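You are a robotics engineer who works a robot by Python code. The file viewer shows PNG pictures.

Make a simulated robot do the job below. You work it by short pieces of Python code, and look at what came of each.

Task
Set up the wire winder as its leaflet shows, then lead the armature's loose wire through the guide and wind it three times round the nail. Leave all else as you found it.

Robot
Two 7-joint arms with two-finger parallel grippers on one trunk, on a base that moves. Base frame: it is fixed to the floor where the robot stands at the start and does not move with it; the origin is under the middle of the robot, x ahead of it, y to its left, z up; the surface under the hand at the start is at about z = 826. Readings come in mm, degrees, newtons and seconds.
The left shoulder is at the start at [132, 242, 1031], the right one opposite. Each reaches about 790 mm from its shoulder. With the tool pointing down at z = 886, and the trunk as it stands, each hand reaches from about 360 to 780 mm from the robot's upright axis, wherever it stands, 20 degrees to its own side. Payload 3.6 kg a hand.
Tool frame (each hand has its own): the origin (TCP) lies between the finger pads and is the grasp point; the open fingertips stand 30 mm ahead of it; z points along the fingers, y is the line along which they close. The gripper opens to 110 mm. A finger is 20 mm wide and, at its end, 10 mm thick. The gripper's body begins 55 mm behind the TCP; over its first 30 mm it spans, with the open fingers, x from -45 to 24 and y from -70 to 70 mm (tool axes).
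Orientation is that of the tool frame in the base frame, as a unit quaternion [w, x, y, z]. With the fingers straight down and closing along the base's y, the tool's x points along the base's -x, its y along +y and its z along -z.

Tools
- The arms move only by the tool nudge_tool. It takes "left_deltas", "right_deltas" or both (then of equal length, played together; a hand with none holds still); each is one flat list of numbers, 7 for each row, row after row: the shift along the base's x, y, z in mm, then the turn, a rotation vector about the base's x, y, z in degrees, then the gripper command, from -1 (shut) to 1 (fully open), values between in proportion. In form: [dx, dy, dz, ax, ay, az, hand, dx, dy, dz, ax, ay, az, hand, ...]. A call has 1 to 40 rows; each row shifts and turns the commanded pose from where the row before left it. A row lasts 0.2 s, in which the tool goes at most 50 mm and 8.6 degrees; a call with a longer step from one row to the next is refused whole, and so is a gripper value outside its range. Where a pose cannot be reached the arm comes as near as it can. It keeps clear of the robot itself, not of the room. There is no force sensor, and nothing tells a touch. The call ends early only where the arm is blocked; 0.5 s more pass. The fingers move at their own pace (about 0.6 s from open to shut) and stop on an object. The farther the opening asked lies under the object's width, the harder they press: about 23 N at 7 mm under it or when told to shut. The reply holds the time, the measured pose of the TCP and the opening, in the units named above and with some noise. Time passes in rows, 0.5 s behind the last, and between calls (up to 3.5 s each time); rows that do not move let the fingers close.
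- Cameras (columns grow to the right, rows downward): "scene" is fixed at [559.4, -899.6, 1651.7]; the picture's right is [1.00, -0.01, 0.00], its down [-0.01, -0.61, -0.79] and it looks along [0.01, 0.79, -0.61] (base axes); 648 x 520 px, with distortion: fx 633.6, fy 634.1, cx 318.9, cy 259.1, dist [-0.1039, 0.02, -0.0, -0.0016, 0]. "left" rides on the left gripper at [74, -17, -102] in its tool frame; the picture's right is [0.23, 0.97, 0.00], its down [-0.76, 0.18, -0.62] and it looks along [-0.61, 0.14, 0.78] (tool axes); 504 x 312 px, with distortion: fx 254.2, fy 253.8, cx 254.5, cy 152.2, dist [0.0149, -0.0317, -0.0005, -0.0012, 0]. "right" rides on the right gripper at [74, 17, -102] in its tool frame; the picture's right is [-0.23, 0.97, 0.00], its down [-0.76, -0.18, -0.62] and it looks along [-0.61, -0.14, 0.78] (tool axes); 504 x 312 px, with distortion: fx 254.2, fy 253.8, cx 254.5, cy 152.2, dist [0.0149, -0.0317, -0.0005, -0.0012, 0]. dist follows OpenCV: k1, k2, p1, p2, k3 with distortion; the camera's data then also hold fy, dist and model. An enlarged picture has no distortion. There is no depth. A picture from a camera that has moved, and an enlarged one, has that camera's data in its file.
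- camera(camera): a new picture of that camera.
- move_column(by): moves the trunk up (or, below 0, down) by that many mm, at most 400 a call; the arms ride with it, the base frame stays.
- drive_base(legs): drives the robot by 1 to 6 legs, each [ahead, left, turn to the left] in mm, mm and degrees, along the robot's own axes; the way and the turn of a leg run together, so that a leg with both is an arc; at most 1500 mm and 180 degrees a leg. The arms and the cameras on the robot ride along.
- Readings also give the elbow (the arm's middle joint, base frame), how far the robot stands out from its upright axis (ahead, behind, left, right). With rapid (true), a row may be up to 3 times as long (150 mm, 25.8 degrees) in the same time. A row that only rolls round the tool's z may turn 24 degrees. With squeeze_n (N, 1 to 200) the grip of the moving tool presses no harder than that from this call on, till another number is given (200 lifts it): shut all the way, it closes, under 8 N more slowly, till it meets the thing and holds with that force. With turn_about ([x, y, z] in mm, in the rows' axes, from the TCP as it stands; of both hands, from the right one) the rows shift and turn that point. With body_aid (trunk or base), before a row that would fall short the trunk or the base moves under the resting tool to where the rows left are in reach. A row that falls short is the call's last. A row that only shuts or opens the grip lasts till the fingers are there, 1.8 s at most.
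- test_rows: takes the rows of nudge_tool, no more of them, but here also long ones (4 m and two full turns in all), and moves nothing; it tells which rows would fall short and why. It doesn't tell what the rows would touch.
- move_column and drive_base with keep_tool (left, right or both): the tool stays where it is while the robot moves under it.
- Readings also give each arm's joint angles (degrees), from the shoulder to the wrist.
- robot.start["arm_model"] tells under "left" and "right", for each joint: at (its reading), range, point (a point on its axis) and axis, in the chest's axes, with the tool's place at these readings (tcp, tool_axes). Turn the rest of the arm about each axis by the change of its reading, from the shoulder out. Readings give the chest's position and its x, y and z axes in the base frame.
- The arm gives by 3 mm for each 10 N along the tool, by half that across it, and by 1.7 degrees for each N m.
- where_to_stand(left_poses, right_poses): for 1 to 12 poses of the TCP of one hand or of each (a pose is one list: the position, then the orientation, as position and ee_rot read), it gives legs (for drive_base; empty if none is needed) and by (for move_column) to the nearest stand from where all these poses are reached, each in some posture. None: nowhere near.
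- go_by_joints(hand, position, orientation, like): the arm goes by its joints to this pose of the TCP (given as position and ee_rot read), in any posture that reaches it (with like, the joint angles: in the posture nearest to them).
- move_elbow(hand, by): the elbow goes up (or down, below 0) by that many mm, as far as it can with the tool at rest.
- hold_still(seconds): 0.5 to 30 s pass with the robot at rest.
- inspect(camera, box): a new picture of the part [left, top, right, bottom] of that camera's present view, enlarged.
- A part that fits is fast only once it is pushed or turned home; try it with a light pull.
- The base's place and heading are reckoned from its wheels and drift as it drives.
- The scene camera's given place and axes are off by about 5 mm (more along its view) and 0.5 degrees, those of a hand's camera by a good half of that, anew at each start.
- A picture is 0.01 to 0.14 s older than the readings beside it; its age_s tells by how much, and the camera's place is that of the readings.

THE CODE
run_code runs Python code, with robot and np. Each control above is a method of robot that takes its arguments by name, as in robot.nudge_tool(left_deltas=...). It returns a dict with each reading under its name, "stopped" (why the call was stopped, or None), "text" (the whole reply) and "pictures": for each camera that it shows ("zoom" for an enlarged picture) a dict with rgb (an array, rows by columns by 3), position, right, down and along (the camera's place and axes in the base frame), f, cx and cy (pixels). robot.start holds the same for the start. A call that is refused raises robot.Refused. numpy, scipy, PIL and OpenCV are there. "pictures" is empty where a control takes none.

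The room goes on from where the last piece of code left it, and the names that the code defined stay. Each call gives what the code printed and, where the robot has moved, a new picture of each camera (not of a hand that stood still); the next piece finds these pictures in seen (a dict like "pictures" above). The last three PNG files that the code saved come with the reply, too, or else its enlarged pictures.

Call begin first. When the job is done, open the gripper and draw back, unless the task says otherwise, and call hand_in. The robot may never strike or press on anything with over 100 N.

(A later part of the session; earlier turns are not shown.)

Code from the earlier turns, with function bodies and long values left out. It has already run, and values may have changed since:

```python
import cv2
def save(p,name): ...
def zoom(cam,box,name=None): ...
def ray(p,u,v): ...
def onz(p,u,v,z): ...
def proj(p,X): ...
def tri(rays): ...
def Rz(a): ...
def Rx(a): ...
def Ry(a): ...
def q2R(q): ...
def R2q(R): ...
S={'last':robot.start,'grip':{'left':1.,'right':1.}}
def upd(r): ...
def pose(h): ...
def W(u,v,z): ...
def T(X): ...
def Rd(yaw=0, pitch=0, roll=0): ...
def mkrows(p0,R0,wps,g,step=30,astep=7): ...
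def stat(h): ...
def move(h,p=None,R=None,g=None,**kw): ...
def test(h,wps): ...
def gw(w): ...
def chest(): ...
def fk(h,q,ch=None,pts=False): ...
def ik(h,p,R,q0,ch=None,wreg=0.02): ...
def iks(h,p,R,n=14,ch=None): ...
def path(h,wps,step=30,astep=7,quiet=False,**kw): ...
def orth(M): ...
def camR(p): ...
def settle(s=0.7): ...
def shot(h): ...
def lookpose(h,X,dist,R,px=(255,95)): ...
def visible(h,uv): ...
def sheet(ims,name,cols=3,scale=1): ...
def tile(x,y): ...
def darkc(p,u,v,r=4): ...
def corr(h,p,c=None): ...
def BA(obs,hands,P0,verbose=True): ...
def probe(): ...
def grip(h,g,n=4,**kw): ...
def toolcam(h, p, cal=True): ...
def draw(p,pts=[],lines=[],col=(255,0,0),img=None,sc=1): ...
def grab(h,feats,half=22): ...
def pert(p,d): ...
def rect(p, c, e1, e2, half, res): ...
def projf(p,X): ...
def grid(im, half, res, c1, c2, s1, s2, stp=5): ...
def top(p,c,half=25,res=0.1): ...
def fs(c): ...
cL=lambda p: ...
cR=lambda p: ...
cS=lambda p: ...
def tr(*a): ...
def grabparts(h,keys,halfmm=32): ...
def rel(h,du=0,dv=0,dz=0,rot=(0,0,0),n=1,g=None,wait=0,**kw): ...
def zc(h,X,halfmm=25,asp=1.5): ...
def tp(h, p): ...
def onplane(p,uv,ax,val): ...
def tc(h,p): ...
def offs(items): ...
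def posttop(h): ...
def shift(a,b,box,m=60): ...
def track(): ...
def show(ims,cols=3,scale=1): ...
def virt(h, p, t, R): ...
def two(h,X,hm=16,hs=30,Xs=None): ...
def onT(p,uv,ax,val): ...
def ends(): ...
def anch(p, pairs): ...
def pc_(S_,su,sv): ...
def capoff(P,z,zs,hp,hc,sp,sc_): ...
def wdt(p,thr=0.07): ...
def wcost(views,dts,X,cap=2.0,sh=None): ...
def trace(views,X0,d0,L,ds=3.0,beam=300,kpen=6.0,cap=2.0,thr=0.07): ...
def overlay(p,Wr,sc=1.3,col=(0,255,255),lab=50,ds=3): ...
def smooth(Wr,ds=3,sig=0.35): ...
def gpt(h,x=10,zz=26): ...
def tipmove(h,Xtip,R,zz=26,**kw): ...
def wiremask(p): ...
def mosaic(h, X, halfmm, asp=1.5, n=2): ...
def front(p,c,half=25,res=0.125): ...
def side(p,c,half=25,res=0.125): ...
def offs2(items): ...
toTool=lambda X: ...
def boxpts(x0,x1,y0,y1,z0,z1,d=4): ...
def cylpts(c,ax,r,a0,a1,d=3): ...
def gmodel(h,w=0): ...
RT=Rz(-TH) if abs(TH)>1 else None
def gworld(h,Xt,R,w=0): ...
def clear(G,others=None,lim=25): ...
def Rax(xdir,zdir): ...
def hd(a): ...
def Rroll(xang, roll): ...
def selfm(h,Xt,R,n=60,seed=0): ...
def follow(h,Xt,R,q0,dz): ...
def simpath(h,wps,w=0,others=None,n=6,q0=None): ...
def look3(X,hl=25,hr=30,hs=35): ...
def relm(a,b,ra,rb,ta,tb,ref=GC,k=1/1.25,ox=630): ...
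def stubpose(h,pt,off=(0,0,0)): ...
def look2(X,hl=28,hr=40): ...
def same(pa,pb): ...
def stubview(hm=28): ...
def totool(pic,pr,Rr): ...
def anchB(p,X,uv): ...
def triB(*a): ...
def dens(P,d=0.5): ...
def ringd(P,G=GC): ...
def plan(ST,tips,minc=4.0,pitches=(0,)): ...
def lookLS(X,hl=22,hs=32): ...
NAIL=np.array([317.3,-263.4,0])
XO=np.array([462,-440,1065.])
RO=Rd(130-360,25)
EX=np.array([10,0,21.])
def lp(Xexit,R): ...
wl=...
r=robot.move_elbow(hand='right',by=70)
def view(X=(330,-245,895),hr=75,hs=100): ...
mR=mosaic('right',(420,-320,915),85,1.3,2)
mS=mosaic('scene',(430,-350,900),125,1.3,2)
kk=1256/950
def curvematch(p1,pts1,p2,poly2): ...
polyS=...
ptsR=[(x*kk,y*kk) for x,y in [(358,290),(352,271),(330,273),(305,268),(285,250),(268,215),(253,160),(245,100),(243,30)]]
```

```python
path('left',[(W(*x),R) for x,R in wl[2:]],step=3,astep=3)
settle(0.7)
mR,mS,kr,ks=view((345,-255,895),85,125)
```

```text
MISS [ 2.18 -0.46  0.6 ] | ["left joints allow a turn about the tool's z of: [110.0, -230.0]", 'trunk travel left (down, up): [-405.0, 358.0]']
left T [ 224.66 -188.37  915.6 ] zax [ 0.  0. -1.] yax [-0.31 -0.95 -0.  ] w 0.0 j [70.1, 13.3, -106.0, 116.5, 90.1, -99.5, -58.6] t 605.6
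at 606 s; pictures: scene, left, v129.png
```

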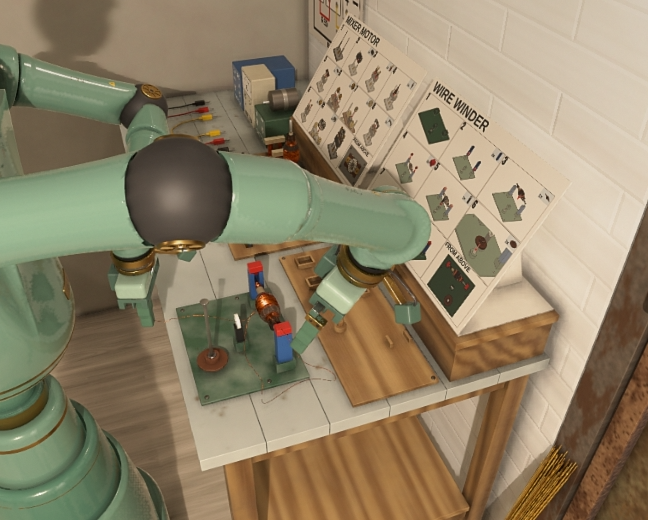

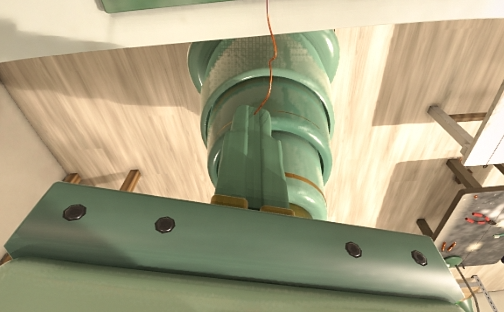

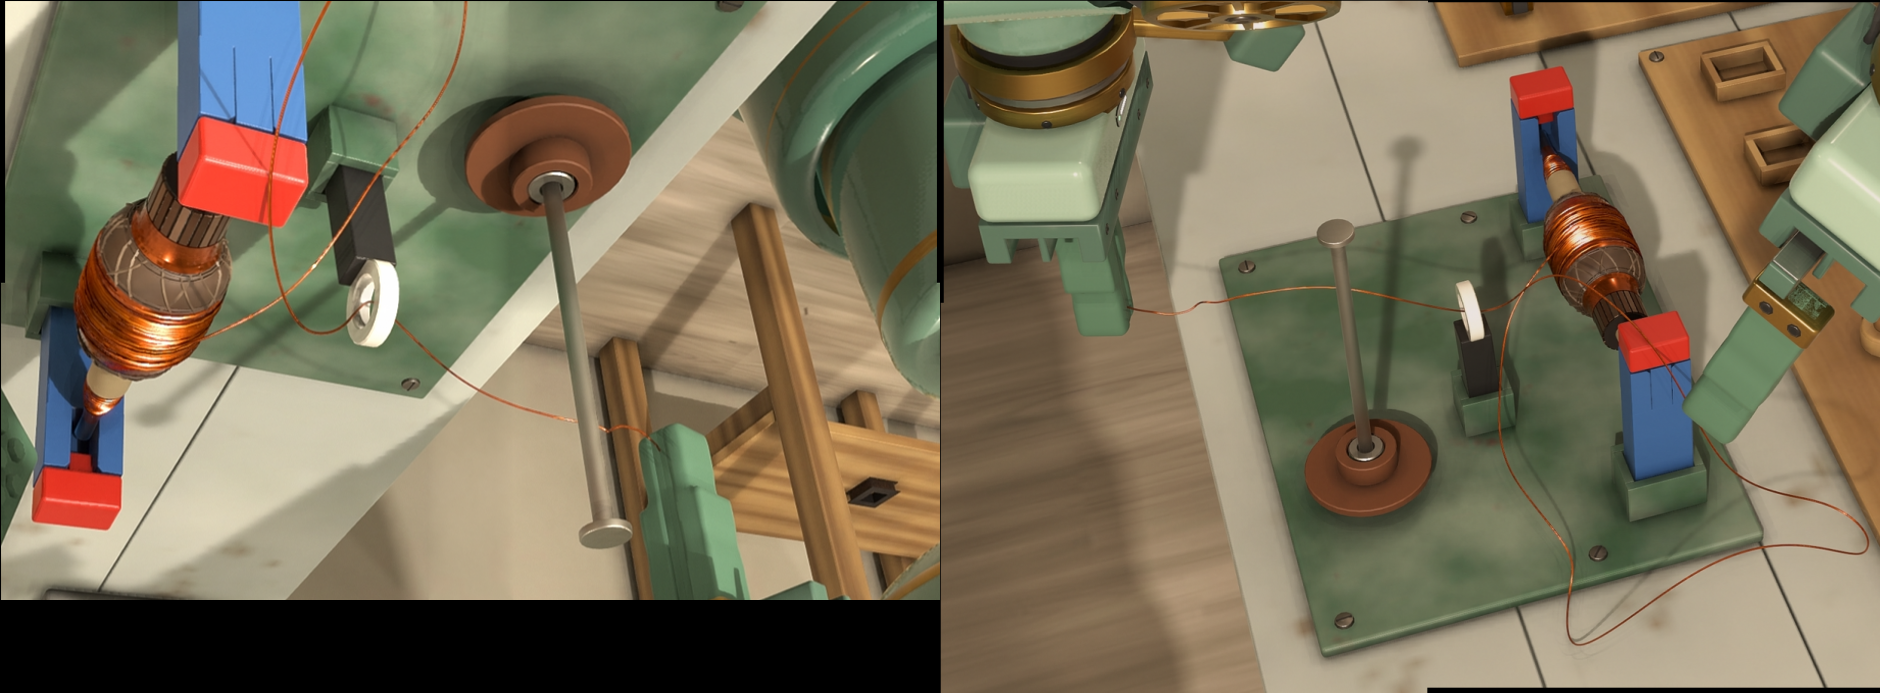

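```python
polyS=[((x-941)*ks,y*ks) for x,y in [(1483,311),(1505,305),(1525,290),(1545,277),(1565,276),(1600,295),(1650,342),(1690,400),(1715,455),(1745,485),(1800,497),(1850,515)]]
ptsR=[(x*kr,y*kr) for x,y in [(368,302),(345,323),(320,332),(297,322),(278,280),(271,220),(275,150),(292,80),(325,8)]]
curvematch(mR,ptsR,mS,polyS)
print('front part')
polyS=[((x-941)*ks,y*ks) for x,y in [(1460,310),(1400,297),(1340,288),(1280,290),(1230,299),(1200,303),(1185,313),(1160,314),(1132,309)]]
ptsR=[(x*kr,y*kr) for x,y in [(400,325),(440,365),(490,397),(550,416),(607,430)]]
curvematch(mR,ptsR,mS,polyS)
print(tr((mR,(372*kr,303*kr)),(mS,((1471-941)*ks,310*ks))), tr((mR,(605*kr,533*kr)),(mS,((1335-941)*ks,233*ks))),tr((mR,(551*kr,187*kr)),(mS,((1364-941)*ks,448*ks))))
```

```text
[361. 296.] [[412.0, -322.0, 956.0], [412.0, -323.0, 956.0]]
[338. 316.] [[390.0, -260.0, 916.0], [409.0, -304.0, 949.0]]
[314. 325.] [[398.0, -262.0, 922.0], [401.0, -270.0, 928.0], [403.0, -274.0, 932.0], [406.0, -282.0, 936.0]]
[291. 315.] [[400.0, -252.0, 912.0], [404.0, -261.0, 920.0], [408.0, -272.0, 927.0]]
[272. 274.] [[393.0, -220.0, 875.0], [418.0, -285.0, 925.0]]
[266. 216.] [[425.0, -302.0, 922.0], [426.0, -302.0, 922.0]]
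[269. 147.] [[432.0, -322.0, 920.0]]
[286.  78.] [[435.0, -342.0, 919.0], [435.0, -342.0, 919.0]]
[318.   8.] [[436.0, -362.0, 918.0]]
front part
[392. 318.] [[362.0, -239.0, 897.0], [261.0, -41.0, 746.0], [260.0, -40.0, 746.0], [260.0, -39.0, 745.0], [259.0, -38.0, 744.0], [259.0, -37.0, 744.0], [258.0, -37.0, 743.0], [258.0, -36.0, 742.0], [258.0, -35.0, 742.0], [257.0, -35.0, 741.0], [257.0, -34.0, 741.0], [257.0, -33.0, 740.0], [256.0, -32.0, 739.0], [256.0, -31.0, 739.0], [255.0, -30.0, 738.0], [255.0, -30.0, 738.0], [255.0, -29.0, 737.0], [254.0, -28.0, 737.0], [254.0, -28.0, 736.0], [253.0, -27.0, 736.0], [253.0, -26.0, 735.0], [252.0, -25.0, 734.0], [252.0, -24.0, 734.0], [252.0, -24.0, 733.0], [251.0, -23.0, 732.0], [251.0, -22.0, 732.0], [251.0, -21.0, 731.0], [250.0, -21.0, 731.0], [250.0, -20.0, 730.0], [250.0, -19.0, 730.0], [249.0, -19.0, 729.0]]
[431. 358.] [[338.0, -218.0, 893.0], [322.0, -188.0, 873.0], [322.0, -188.0, 873.0], [321.0, -187.0, 872.0], [321.0, -186.0, 872.0], [321.0, -186.0, 871.0], [320.0, -185.0, 871.0], [320.0, -184.0, 870.0], [319.0, -183.0, 870.0], [319.0, -183.0, 869.0], [319.0, -182.0, 869.0], [318.0, -181.0, 868.0], [318.0, -181.0, 868.0], [317.0, -180.0, 867.0], [317.0, -179.0, 867.0], [317.0, -178.0, 866.0], [316.0, -178.0, 866.0], [316.0, -177.0, 865.0], [316.0, -176.0, 865.0], [315.0, -176.0, 864.0], [315.0, -175.0, 863.0], [314.0, -174.0, 863.0], [314.0, -174.0, 863.0], [314.0, -173.0, 862.0], [313.0, -172.0, 862.0], [313.0, -171.0, 861.0], [312.0, -171.0, 860.0], [312.0, -170.0, 860.0], [312.0, -169.0, 859.0], [311.0, -169.0, 859.0], [311.0, -168.0, 858.0], [310.0, -167.0, 858.0], [310.0, -166.0, 857.0], [310.0, -166.0, 857.0], [309.0, -165.0, 856.0], [309.0, -164.0, 856.0], [308.0, -163.0, 855.0], [308.0, -163.0, 855.0], [308.0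, -162.0, 854.0], [307.0, -161.0, 853.0], [307.0, -161.0, 853.0], [306.0, -159.0, 852.0], [306.0, -159.0, 852.0], [305.0, -158.0, 851.0], [305.0, -157.0, 851.0], [305.0, -157.0, 850.0], [304.0, -156.0, 850.0], [304.0, -155.0, 849.0], [303.0, -154.0, 848.0], [303.0, -154.0, 848.0], [302.0, -153.0, 847.0], [302.0, -152.0, 847.0], [302.0, -151.0, 846.0], [301.0, -151.0, 846.0], [287.0, -127.0, 827.0]]
[480. 389.] [[322.0, -220.0, 903.0], [320.0, -217.0, 901.0], [320.0, -216.0, 901.0], [319.0, -216.0, 900.0], [319.0, -215.0, 900.0], [318.0, -214.0, 899.0], [318.0, -213.0, 898.0], [317.0, -212.0, 898.0], [316.0, -211.0, 897.0], [316.0, -210.0, 897.0], [316.0, -210.0, 896.0], [315.0, -209.0, 896.0], [315.0, -208.0, 895.0], [314.0, -207.0, 894.0], [314.0, -206.0, 894.0], [313.0, -206.0, 893.0], [313.0, -205.0, 893.0], [312.0, -204.0, 892.0], [312.0, -203.0, 892.0], [311.0, -202.0, 891.0], [311.0, -202.0, 890.0], [310.0, -201.0, 890.0], [309.0, -200.0, 889.0], [309.0, -199.0, 888.0], [309.0, -198.0, 888.0], [308.0, -197.0, 887.0], [307.0, -197.0, 887.0], [307.0, -196.0, 886.0], [306.0, -195.0, 885.0], [306.0, -194.0, 885.0], [305.0, -193.0, 884.0], [305.0, -192.0, 884.0], [304.0, -191.0, 883.0], [304.0, -190.0, 882.0], [303.0, -189.0, 882.0], [302.0, -188.0, 881.0], [302.0, -188.0, 880.0], [301.0, -187.0, 880.0], [301.0, -186.0, 879.0], [300.0, -185.0, 878.0], [300.0, -184.0, 878.0], [299.0, -183.0, 877.0]]
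[539. 408.] [[331.0, -266.0, 938.0], [317.0, -245.0, 925.0], [317.0, -244.0, 924.0], [317.0, -244.0, 924.0], [316.0, -243.0, 924.0], [316.0, -243.0, 923.0], [315.0, -242.0, 923.0], [315.0, -241.0, 923.0], [315.0, -241.0, 922.0], [314.0, -240.0, 922.0], [314.0, -240.0, 922.0], [314.0, -239.0, 921.0], [313.0, -239.0, 921.0], [313.0, -238.0, 920.0], [312.0, -238.0, 920.0], [312.0, -237.0, 920.0], [312.0, -236.0, 919.0], [311.0, -236.0, 919.0], [311.0, -235.0, 918.0], [311.0, -235.0, 918.0], [310.0, -234.0, 917.0], [310.0, -234.0, 917.0], [310.0, -233.0, 917.0], [309.0, -233.0, 916.0], [309.0, -232.0, 916.0], [308.0, -231.0, 916.0], [308.0, -231.0, 915.0], [307.0, -230.0, 915.0], [307.0, -230.0, 914.0], [307.0, -229.0, 914.0], [306.0, -229.0, 914.0], [306.0, -228.0, 913.0], [306.0, -227.0, 913.0], [305.0, -227.0, 913.0], [305.0, -226.0, 912.0], [304.0, -226.0, 912.0], [304.0, -225.0, 911.0], [304.0, -225.0, 911.0], [303.0, -224.0, 911.0], [303.0, -223.0, 910.0], [303.0, -223.0, 910.0], [302.0, -222.0, 909.0], [302.0, -222.0, 909.0], [301.0, -221.0, 908.0], [301.0, -221.0, 908.0], [301.0, -220.0, 908.0], [300.0, -219.0, 907.0], [300.0, -219.0, 907.0], [299.0, -218.0, 906.0], [299.0, -218.0, 906.0], [298.0, -217.0, 906.0], [298.0, -217.0, 905.0], [298.0, -216.0, 905.0], [297.0, -215.0, 904.0], [297.0, -215.0, 904.0], [296.0, -214.0, 904.0], [284.0, -197.0, 891.0]]
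[595. 421.] [[340.0, -304.0, 965.0], [262.0, -199.0, 893.0]]
(array([ 371.13, -239.36,  891.77]), array([0.66, 0.66])) (array([ 316.73, -263.33,  971.89]), array([0.55, 0.55])) (array([ 316.22, -262.32,  849.47]), array([0.84, 0.84]))
at 606 s; pictures: none, as the robot has not moved
```

```python
def wp_wind(phi,R,z,pitch=0,dyaw=0,yaw0=0):
    Rm=Rd(phi+dyaw-360+yaw0,pitch); E=NAIL+R*hd(phi)+np.array([0,0,z])
    return E-RT@Rm@EX,Rm
w1=[lp((199,-181,893),Rroll(-18,0)),lp((191,-225,893),Rroll(-4,0)),lp((193,-270,893),Rroll(8,0))]
w2=[wp_wind(ph,125-(ph-200)*22/360,z) for ph,z in [(200,893),(230,893),(260,896),(290,910),(320,928),(350,930),(380,928),(410,922),(425,915)]]
simpath('left',w1+w2,0,gworld('right',XO,RO,110),n=3)
test('left',[(W(*x),R) for x,R in w1+w2])
```

```text
[ 189. -178.  914.] [  60.   16. -101.  122.   88. -111.  -52.] 0.0 el [ 264.  101. 1116.] wr [ 190. -178. 1104.]
[ 181. -224.  914.] [  60.    7. -101.  116.   90. -112.  -35.] 0.0 el [ 267.   52. 1112.] wr [ 181. -224. 1104.]
[ 183. -271.  914.] [  58.   -1.  -99.  107.   91. -114.  -24.] 0.0 el [ 261.    7. 1106.] wr [ 183. -271. 1104.]
[ 190. -310.  914.] [  57.   -7.  -97.   98.   91. -115.  -15.] 0.0 el [ 251.  -27. 1103.] wr [ 191. -310. 1104.]
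[ 232. -365.  914.] [  56.  -17.  -92.   79.   89. -112.    2.] 0.0 el [ 238.  -76. 1113.] wr [ 232. -365. 1104.]
[ 294. -393.  917.] [  61.  -23.  -90.   60.   90. -103.   17.] 2.7 el [ 241. -106. 1142.] wr [ 294. -389. 1107.]
[ 362. -385.  931.] [ 68. -23. -90.  50.  94. -97.  34.] 8.3 el [ 258. -106. 1171.] wr [ 357. -374. 1122.]
[ 415. -345.  949.] [  71.  -22.  -84.   41.   96. -100.   55.] 0.0 el [ 267. -101. 1184.] wr [ 415. -345. 1139.]
[ 441. -285.  951.] [  71.  -10.  -83.   53.   98. -102.   85.] 0.0 el [ 290.  -41. 1178.] wr [ 441. -285. 1141.]
[ 434. -221.  949.] [  72.    4.  -86.   71.  100. -103.  120.] 0.0 el [ 301.   34. 1175.] wr [ 434. -221. 1139.]
[ 396. -170.  943.] [ 76.  15. -96.  89. 101. -95. 155.] 0.0 el [ 304.   97. 1195.] wr [ 396. -170. 1133.]
[ 369. -154.  936.] [  86.   17. -111.   97.  102.  -80.  172.] 0.0 el [ 313.  107. 1239.] wr [ 368. -154. 1126.]
{'fing-post2': 0.7, 'fing-arm': 9.0}
left hand would fall short: row 1, 2, 3, 4, 5, 7, 8 (row 1: the arm would meet the robot's body; short by 3.0 mm and 0.0 degrees; another posture of the arm reaches the last pose; with body_aid the robot looks for a place from which the rows are in reach)
at 606 s; pictures: scene
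```

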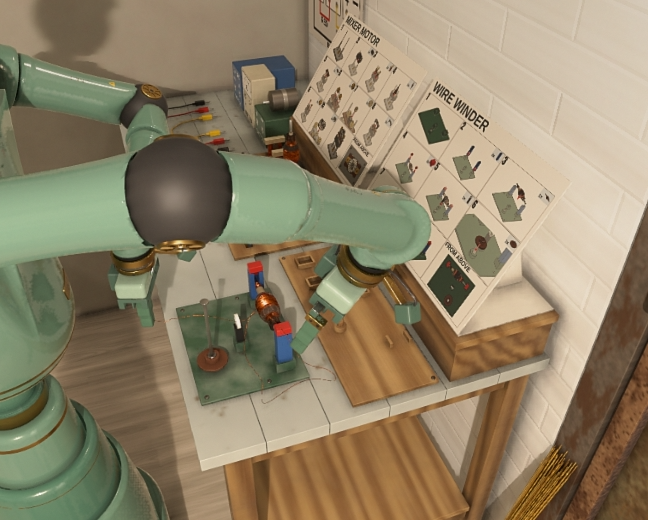

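```python
def Rh(xang,pitch): return Rd(xang-180,pitch)
w1=[lp((215,-186,897),Rh(-18,8)),lp((201,-182,900),Rh(-18,13)),lp((194,-225,900),Rh(-4,14)),lp((196,-270,901),Rh(8,14))]
w2=[wp_wind(ph,122-(ph-200)*22/360,z,15) for ph,z in [(200,902),(230,906),(260,912),(290,922),(320,932),(350,934),(380,930),(410,922),(420,918)]]
simpath('left',w1+w2,0,gworld('right',XO,RO,110),n=3)
test('left',[(W(*x),R) for x,R in w1+w2])
```

```text
[ 208. -184.  919.] [  64.   15.  -99.  115.   99. -107.  -60.] 0.0 el [ 277.   93. 1134.] wr [ 234. -192. 1107.]
[ 196. -180.  923.] [  65.   14. -100.  114.  105. -107.  -61.] 0.0 el [ 279.   91. 1138.] wr [ 237. -194. 1108.]
[ 189. -225.  923.] [  63.    8.  -97.  109.  104. -106.  -48.] 0.0 el [ 276.   58. 1125.] wr [ 235. -228. 1107.]
[ 191. -271.  924.] [  60.    2.  -95.  102.  102. -105.  -38.] 0.0 el [ 269.   23. 1116.] wr [ 237. -264. 1108.]
[ 199. -307.  925.] [  58.   -3.  -92.   95.  100. -104.  -29.] 0.0 el [ 262.   -1. 1110.] wr [ 245. -290. 1108.]
[ 237. -359.  929.] [ 58.  -8. -88.  85.  93. -98.  -8.] 0.0 el [ 257.  -32. 1113.] wr [ 269. -321. 1112.]
[ 296. -384.  935.] [ 61. -12. -87.  75.  87. -91.  13.] 0.0 el [ 261.  -50. 1129.] wr [ 305. -336. 1118.]
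[ 359. -377.  945.] [ 65. -12. -86.  70.  83. -89.  37.] 0.0 el [ 272.  -50. 1146.] wr [ 342. -331. 1128.]
[ 408. -340.  955.] [ 68.  -9. -85.  69.  80. -92.  66.] 0.0 el [ 283.  -33. 1158.] wr [ 371. -308. 1138.]
[ 433. -284.  957.] [ 69.  -3. -85.  74.  81. -99.  98.] 0.0 el [ 291.   -2. 1160.] wr [ 384. -275. 1140.]
[ 426. -224.  953.] [  70.    4.  -88.   82.   86. -108.  134.] 0.0 el [ 296.   35. 1164.] wr [ 379. -241. 1136.]
[ 390. -177.  945.] [  80.    8. -103.   91.   98. -104.  171.] 0.0 el [ 312.   60. 1208.] wr [ 359. -214. 1128.]
[ 374. -166.  941.] [ 106.   -7. -138.   93.  113.  -64.  172.] 0.0 el [ 315.  -15. 1337.] wr [ 349. -208. 1124.]
{'cam-nail': 14.6, 'fing-post2': 5.1, 'fing-arm': 13.9}
every row is in reach
at 606 s; pictures: scene
```

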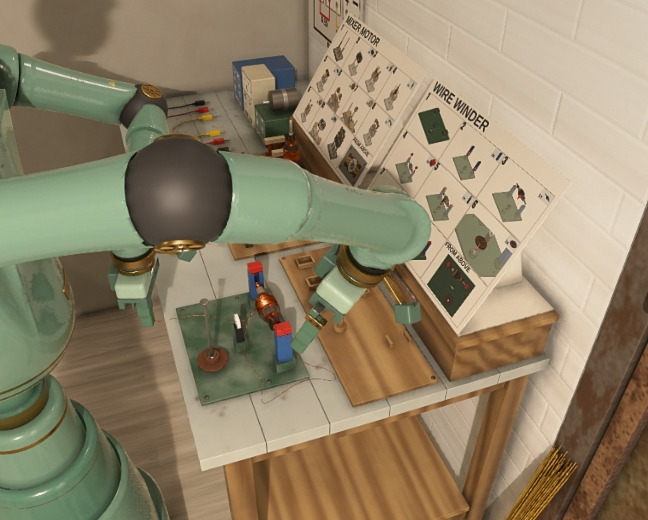

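```python
path('left',[(W(*x),R) for x,R in w1[:2]],step=3,astep=2)
settle(0.7)
mR,mS,kr,ks=view((345,-265,895),90,140)
```

```text
MISS [-0.17  1.12  2.49] | ["left joints allow a turn about the tool's z of: [110.0, -240.0]", 'trunk travel left (down, up): [-405.0, 358.0]']
left T [ 196.06 -179.32  925.2 ] zax [-0.22  0.06 -0.97] yax [-0.31 -0.95  0.01] w 0.0 j [70.9, 13.2, -105.0, 114.5, 104.2, -98.8, -62.8] t 609.1
at 610 s; pictures: scene, left, v130.png
```

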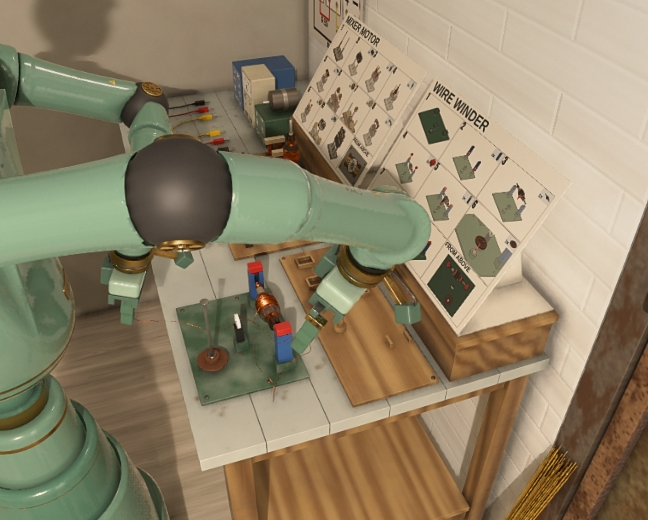

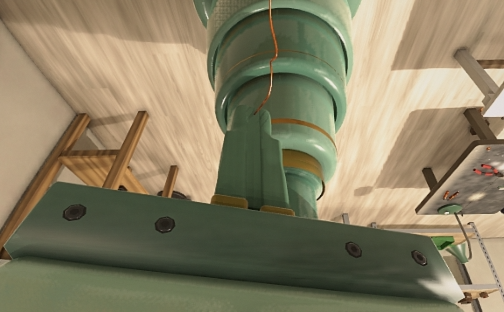

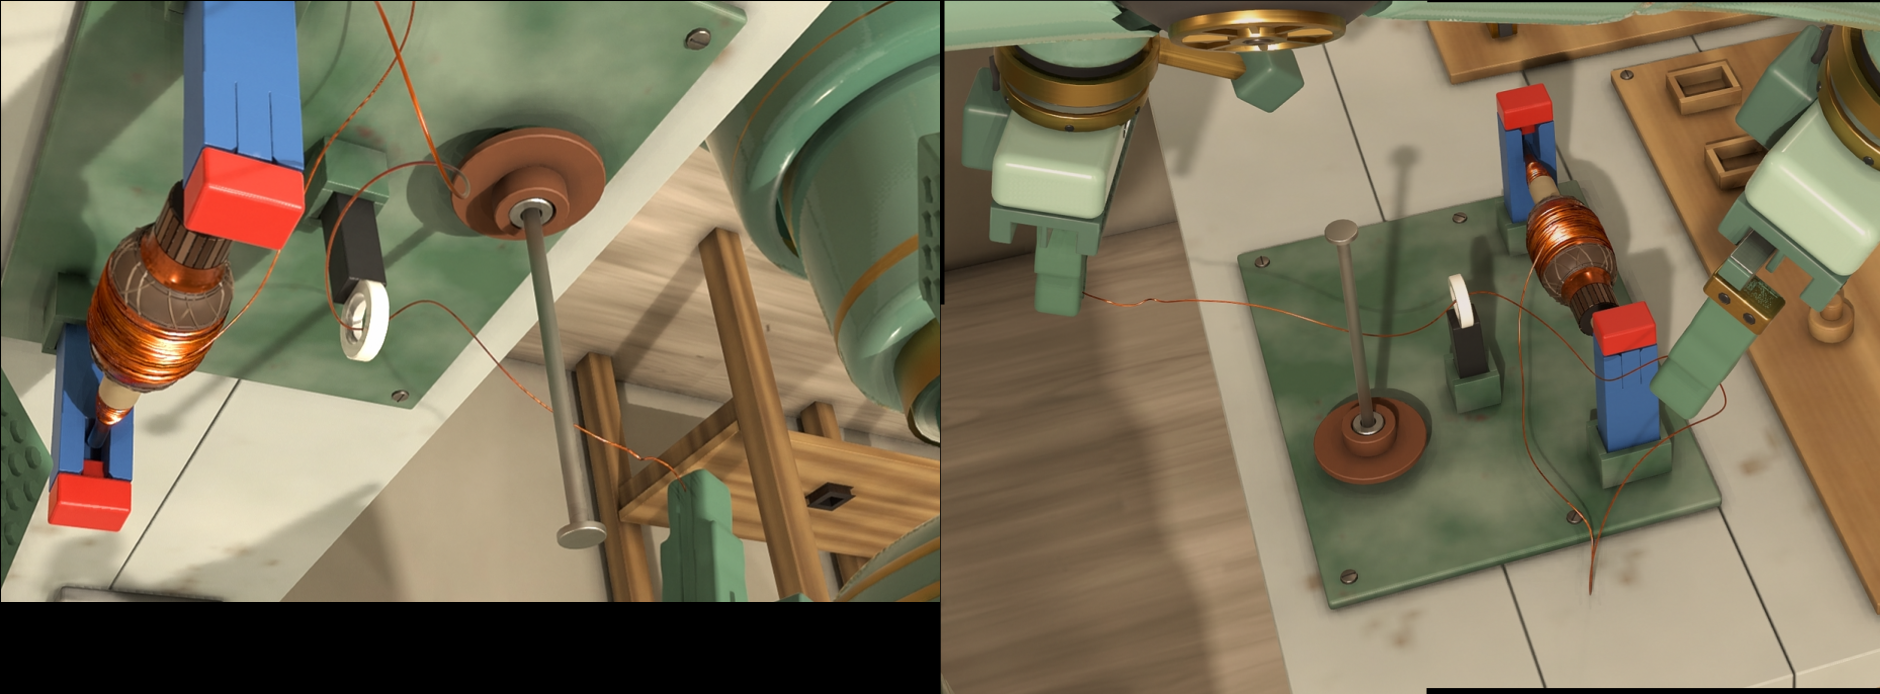

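```python
mR=mosaic('right',(410,-370,920),110,1.5,2); mS=mosaic('scene',(410,-350,900),115,1.3,2)
print(mR['rgb'].shape,mS['rgb'].shape)
show([mR],1); show([mS],1)
```

```text
(561, 983, 3) (985, 1251, 3)
at 610 s; pictures: v131.png, v132.png
```

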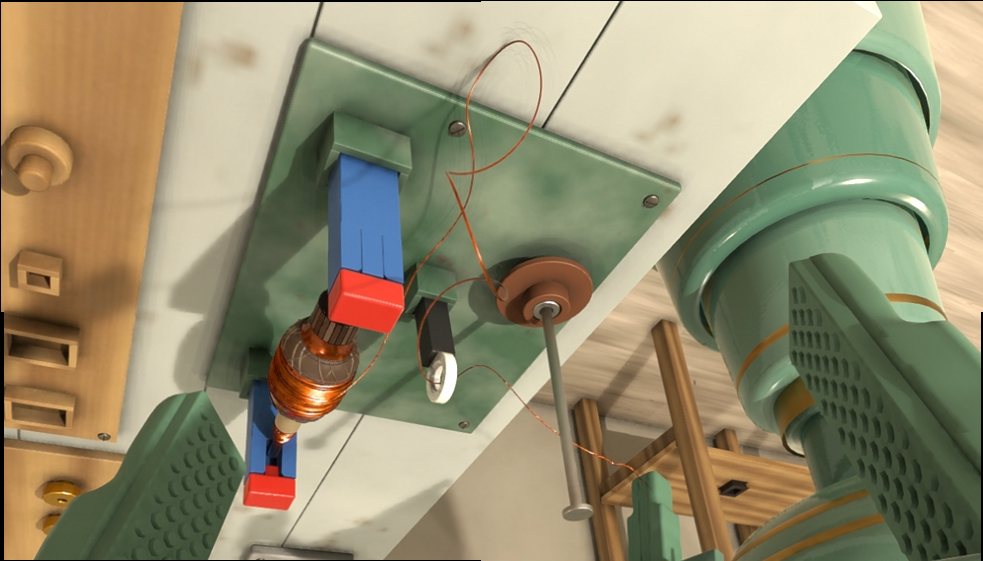

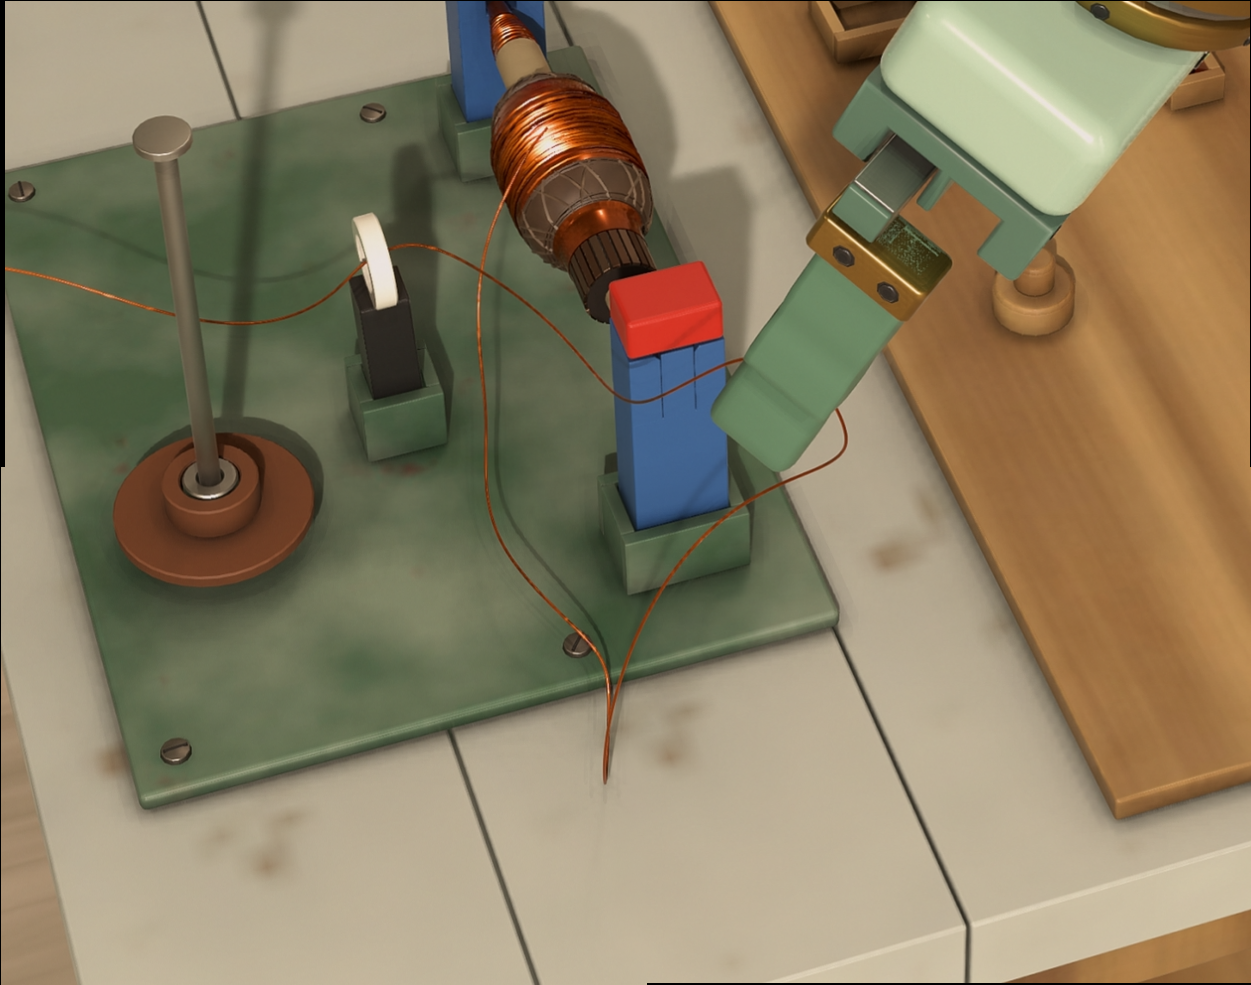

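```python
def densify(poly,d=2.0):
    from scipy.interpolate import PchipInterpolator, CubicSpline
    poly=np.array(poly,float); s=np.r_[0,np.cumsum(np.linalg.norm(np.diff(poly,axis=0),axis=1))]
    t=np.linspace(0,s[-1],max(3,int(s[-1]/d))); return CubicSpline(s,poly,bc_type='natural')(t)
def dtw3(p1,poly1,p2,poly2,d=4.0,ds=10):
    Q1=densify(poly1,d); Q2=densify(poly2,d)
    r1=[ray(p1,*q) for q in Q1]; r2=[ray(p2,*q) for q in Q2]
    o1=r1[0][0]; o2=r2[0][0]; D1=np.array([r[1]/np.linalg.norm(r[1]) for r in r1]); D2=np.array([r[1]/np.linalg.norm(r[1]) for r in r2])
    w=o1-o2; B=D1@D2.T; dd=(D1@w)[:,None]; ee=(D2@w)[None,:]; den=1-B*B
    t1=(B*ee-dd)/den; t2=(ee-B*dd)/den
    P1_=o1+t1[...,None]*D1[:,None,:]; P2_=o2+t2[...,None]*D2[None,:,:]
    C=np.linalg.norm(P1_-P2_,axis=2)**2; X=(P1_+P2_)/2
    n,m=C.shape; A=np.full((n,m),1e18); A[0,0]=C[0,0]; bk=np.zeros((n,m),int)
    for i in range(n):
        for j in range(m):
            if i==0 and j==0: continue
            c=[A[i-1,j]+1.0 if i else 1e18,A[i,j-1]+1.0 if j else 1e18,A[i-1,j-1] if i and j else 1e18]
            b=int(np.argmin(c)); A[i,j]=c[b]+C[i,j]; bk[i,j]=b
    i,j=n-1,m-1; out=[]; err=[]
    while True:
        out.append(T(X[i,j])); err.append(np.sqrt(C[i,j]))
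        if i==0 and j==0: break
        b=bk[i,j]; i,j=(i-1,j) if b==0 else (i,j-1) if b==1 else (i-1,j-1)
    out=np.array(out[::-1]); from scipy.ndimage import gaussian_filter1d as gf
    out=gf(out,1.5,axis=0,mode='nearest'); return dens(out,ds),np.mean(err),np.max(err)
pR_=[(438,383),(426,375),(419,345),(424,312),(443,288),(470,279),(497,283),(507,293),(503,300),(492,287),(478,250),(462,208),(448,174),(468,174),(497,163),(523,138),(540,100),(537,60),(521,41),(498,52),(475,82),(468,115),(473,170),(465,208),(440,243),(415,275),(400,305),(385,345),(355,385)]
pS_=[(385,250),(410,245),(450,254),(500,283),(555,330),(600,382),(635,402),(675,390),(720,367),(760,358),(810,378),(840,412),(845,445),(825,465),(770,490),(715,528),(665,585),(630,650),(610,720),(605,782),(609,720),(606,670),(580,630),(530,583),(495,530),(486,450),(480,330),(484,250),(508,195)]
Wl,e1,e2=dtw3(mR,pR_,mS,pS_); print(e1,e2,len(Wl)*10)
for i,p in enumerate(Wl[::2]): print(i*20,p.round(0),'R',round(np.hypot(*(p-NAIL)[:2])),'phi',round(np.degrees(np.arctan2(*(p-NAIL)[1::-1]))))
```

```text
0.4051084503440824 3.2133711045236164 630
0 [ 374. -242.  897.] R 61 phi 21
20 [ 381. -256.  909.] R 65 phi 6
40 [ 394. -265.  905.] R 76 phi -1
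60 [ 402. -284.  907.] R 87 phi -13
80 [ 407. -303.  909.] R 98 phi -24
100 [ 409. -322.  914.] R 109 phi -32
120 [ 410. -339.  924.] R 120 phi -39
140 [ 411. -355.  936.] R 131 phi -44
160 [ 412. -369.  950.] R 142 phi -48
180 [ 416. -381.  966.] R 153 phi -50
200 [ 424. -392.  980.] R 167 phi -50
220 [ 436. -405.  987.] R 185 phi -50
240 [ 445. -412.  973.] R 196 phi -49
260 [ 445. -405.  954.] R 190 phi -48
280 [ 439. -394.  939.] R 178 phi -47
300 [ 432. -383.  923.] R 166 phi -46
320 [ 417. -385.  915.] R 157 phi -51
340 [ 405. -385.  899.] R 150 phi -54
360 [ 397. -386.  881.] R 146 phi -57
380 [ 392. -387.  861.] R 144 phi -59
400 [ 391. -384.  842.] R 141 phi -59
420 [ 393. -375.  824.] R 135 phi -56
440 [ 398. -358.  819.] R 125 phi -50
460 [ 401. -347.  834.] R 119 phi -45
480 [ 393. -333.  845.] R 103 phi -42
500 [ 387. -314.  845.] R 86 phi -36
520 [ 386. -294.  844.] R 75 phi -24
540 [ 390. -275.  846.] R 73 phi -9
560 [ 394. -257.  853.] R 77 phi 5
580 [ 397. -243.  867.] R 83 phi 14
600 [ 403. -233.  883.] R 91 phi 20
620 [ 411. -227.  895.] R 101 phi 21
at 610 s; pictures: none, as the robot has not moved
```

```python
w1b=[lp((195,-225,901),Rh(-4,14)),lp((196,-270,902),Rh(8,14))]
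w2=[wp_wind(200,122,904,15),wp_wind(215,121,906,15),wp_wind(230,120,909,15)]
path('left',[(W(*x),R) for x,R in w1b+w2],step=6,astep=3)
settle(0.7)
mR,mS,kr,ks=view((325,-280,895),85,125)
```

```text
MISS [ 0.97 -0.96 -1.47] | ["left joints allow a turn about the tool's z of: [160.0, -190.0]", 'trunk travel left (down, up): [-405.0, 358.0]']
left T [ 238.42 -359.52  930.4 ] zax [-0.16 -0.19 -0.97] yax [ 0.76 -0.64 -0.  ] w 0.0 j [68.6, -9.6, -99.0, 84.9, 98.1, -84.8, -9.1] t 617.2
at 618 s; pictures: scene, left, v133.png
```

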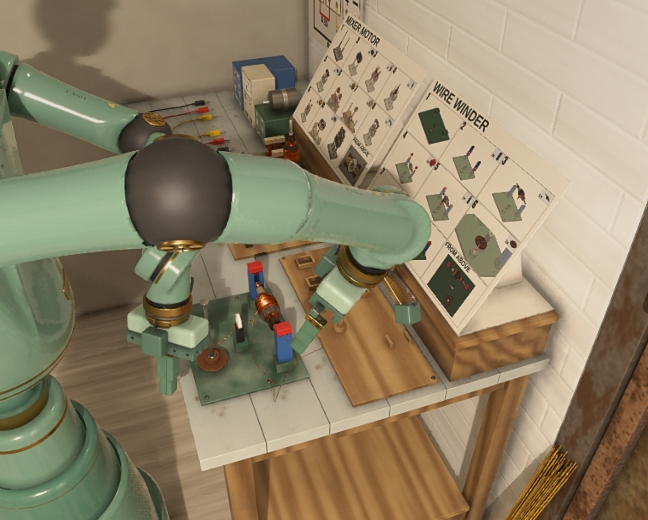

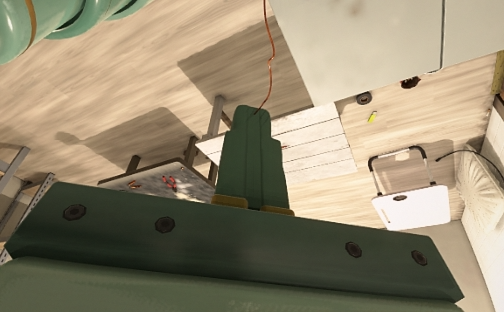

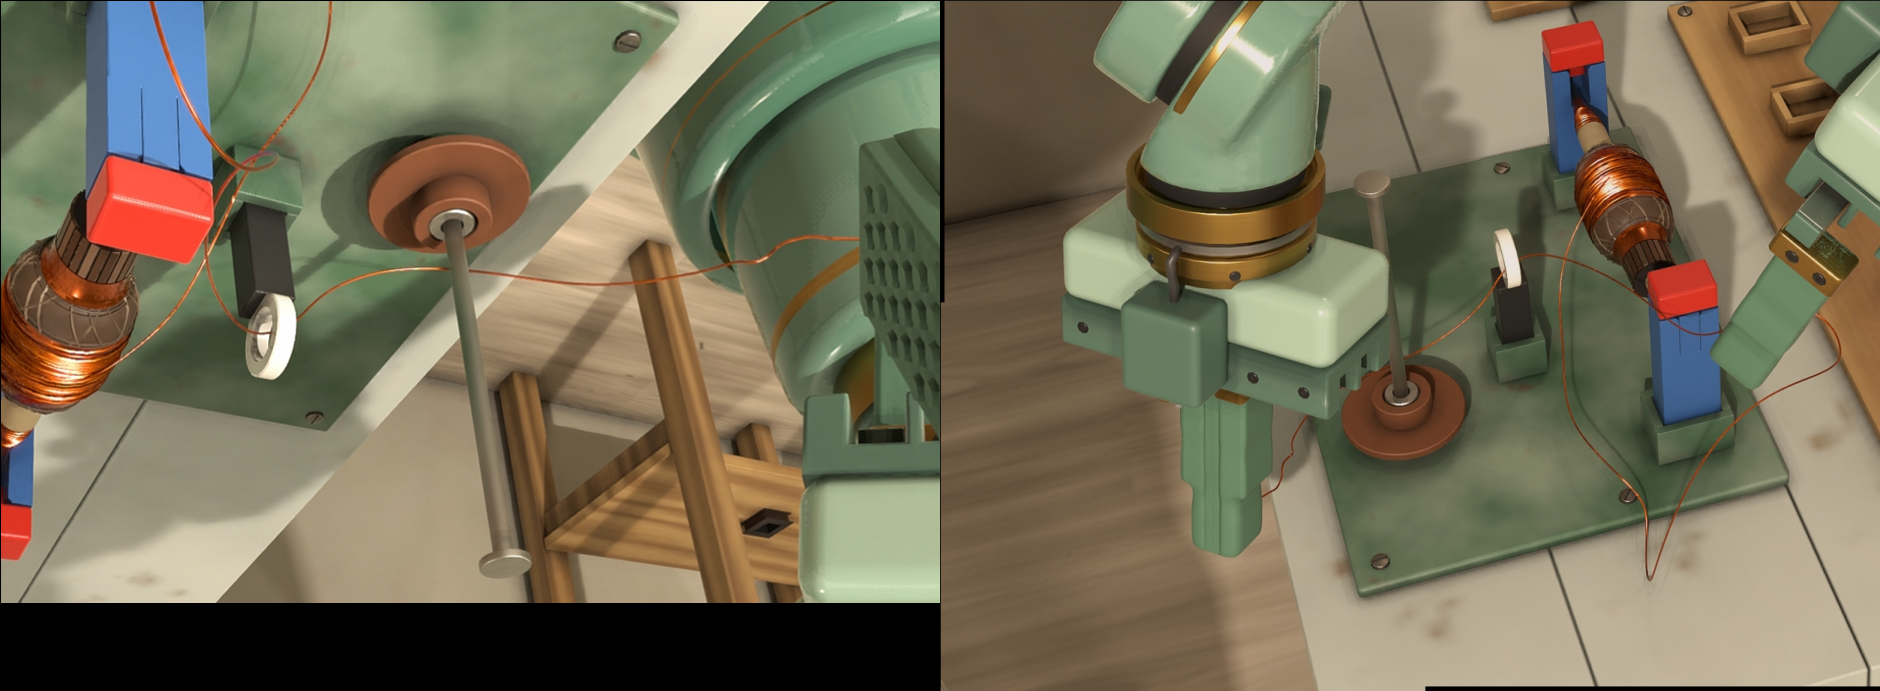

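```python
def arc(p0,p1,R0,R1,z0,z1,pit0=15,pit1=15,dy0=0,dy1=0,yaw0=0,dphi=5):
    n=max(1,int(round(abs(p1-p0)/dphi))); out=[]
    for t in np.linspace(0,1,n+1)[1:]:
        out.append(wp_wind(p0+(p1-p0)*t,R0+(R1-R0)*t,z0+(z1-z0)*t,pit0+(pit1-pit0)*t,dy0+(dy1-dy0)*t,yaw0))
    return out
def go(wps,step=10,astep=5.5): path('left',[(W(*x),R) for x,R in wps],step=step,astep=astep)
GO=gworld('right',XO,RO,110)
w=arc(230,280,120,117,909,925,15,18)
print([clear(gworld('left',x,R),GO,40) for x,R in w[-1:]])
go(w); settle(0.7)
mR,mS,kr,ks=view((335,-290,895),85,125)
```

```text
[{'cam-nail': 31.1}]
MISS [-1.73  0.31 -1.26] | ["left joints allow a turn about the tool's z of: [200.0, -140.0]", 'trunk travel left (down, up): [-405.0, 358.0]']
left T [ 336.41 -381.29  946.8 ] zax [ 0.06 -0.31 -0.95] yax [0.98 0.17 0.  ] w 0.0 j [71.0, -9.8, -95.2, 75.4, 87.1, -77.0, 30.3] t 622.4
at 623 s; pictures: scene, left, v134.png
```

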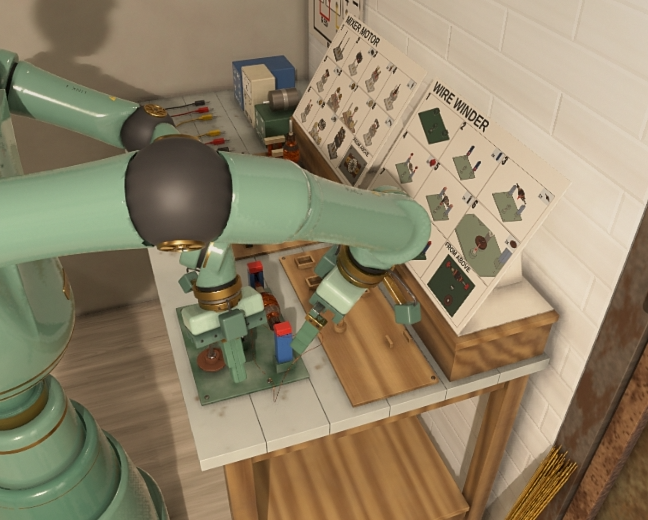

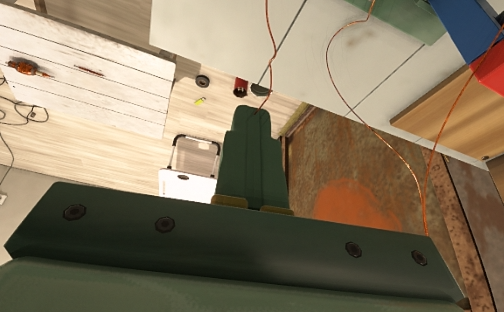

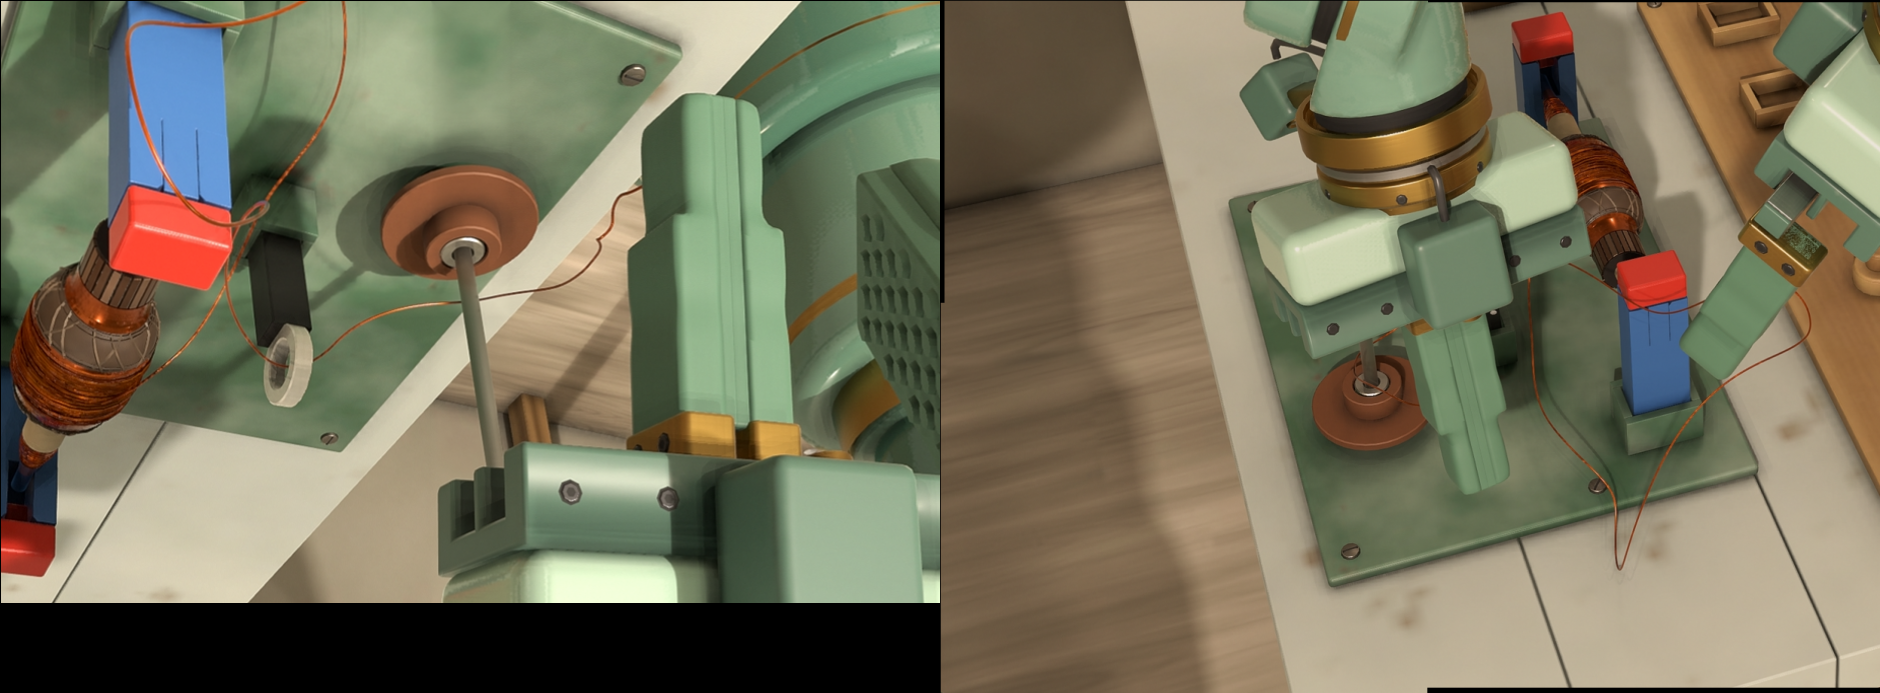

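```python
pR_=[(x*kr,y*kr) for x,y in [(283,365),(262,355),(238,320),(228,275),(236,235),(252,212),(265,203),(268,210),(255,221),(235,224),(200,210),(168,178),(145,125),(130,60)]]
pS_=[((x-941)*ks,y*ks) for x,y in [(1570,264),(1600,283),(1630,303),(1660,312),(1690,306),(1715,298)]]
def curvematch(p1,pts1,p2,poly2,thr=1.2):
    Q=densify(poly2,1.0)
    for uv in pts1:
        r=[tr((p1,tuple(uv)),(p2,tuple(q))) for q in Q[::2]]; e=np.array([x[1][0] for x in r]); i=int(np.argmin(e))
        X=r[i][0]; print(np.round(uv),X.round(0),e[i],'R',round(np.hypot(*(X-NAIL)[:2])),'phi',round(np.degrees(np.arctan2(*(X-NAIL)[1::-1]))))
curvematch(mS,pS_,mR,pR_)
pL=corr('left',shot('left'))
print('left+right')
curvematch(pL,[(468,78),(450,110),(435,145),(427,180),(427,220)],mR,pR_)
```

```text
[835. 351.] [ 405. -276.  906.] 0.07 R 89 phi -8
[875. 376.] [ 413. -293.  908.] 0.04 R 101 phi -17
[915. 402.] [ 420. -316.  916.] 0.03 R 115 phi -27
[955. 414.] [ 434. -310.  900.] 0.02 R 126 phi -22
[994. 406.] [ 433. -360.  951.] 0.01 R 151 phi -40
[1028.  396.] [ 440. -371.  964.] 0.01 R 163 phi -41
left+right
[468  78] [ 450. -329.  887.] 0.04 R 148 phi -26
[450 110] [ 420. -332.  924.] 0.03 R 123 phi -34
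[435 145] [ 426. -347.  934.] 1.01 R 137 phi -38
[427 180] [ 432. -360.  947.] 1.24 R 150 phi -40
[427 220] [ 439. -373.  964.] 0.04 R 164 phi -42
at 623 s; pictures: none, as the robot has not moved
```

```python
w=arc(280,315,117,109,925,943,18,23)+arc(315,345,109,103,943,948,23,25)
print([clear(gworld('left',x,R),GO,40) for x,R in w[::3]])
go(w); settle(0.7)
mR,mS,kr,ks=view((345,-270,895),75,100)
```

```text
[{'cam-nail': 32.3}, {'cam-nail': 36.2}, {'fing-post2': 31.4}, {'fing-post2': 18.6}, {'fing-post2': 20.9}]
left T [ 416.93 -290.62  972.3 ] zax [ 0.4  -0.11 -0.91] yax [ 0.26  0.97 -0.  ] w 0.0 j [75.3, 0.1, -96.0, 86.4, 74.6, -91.9, 105.6] t 627.5
at 628 s; pictures: scene, left, v135.png
```

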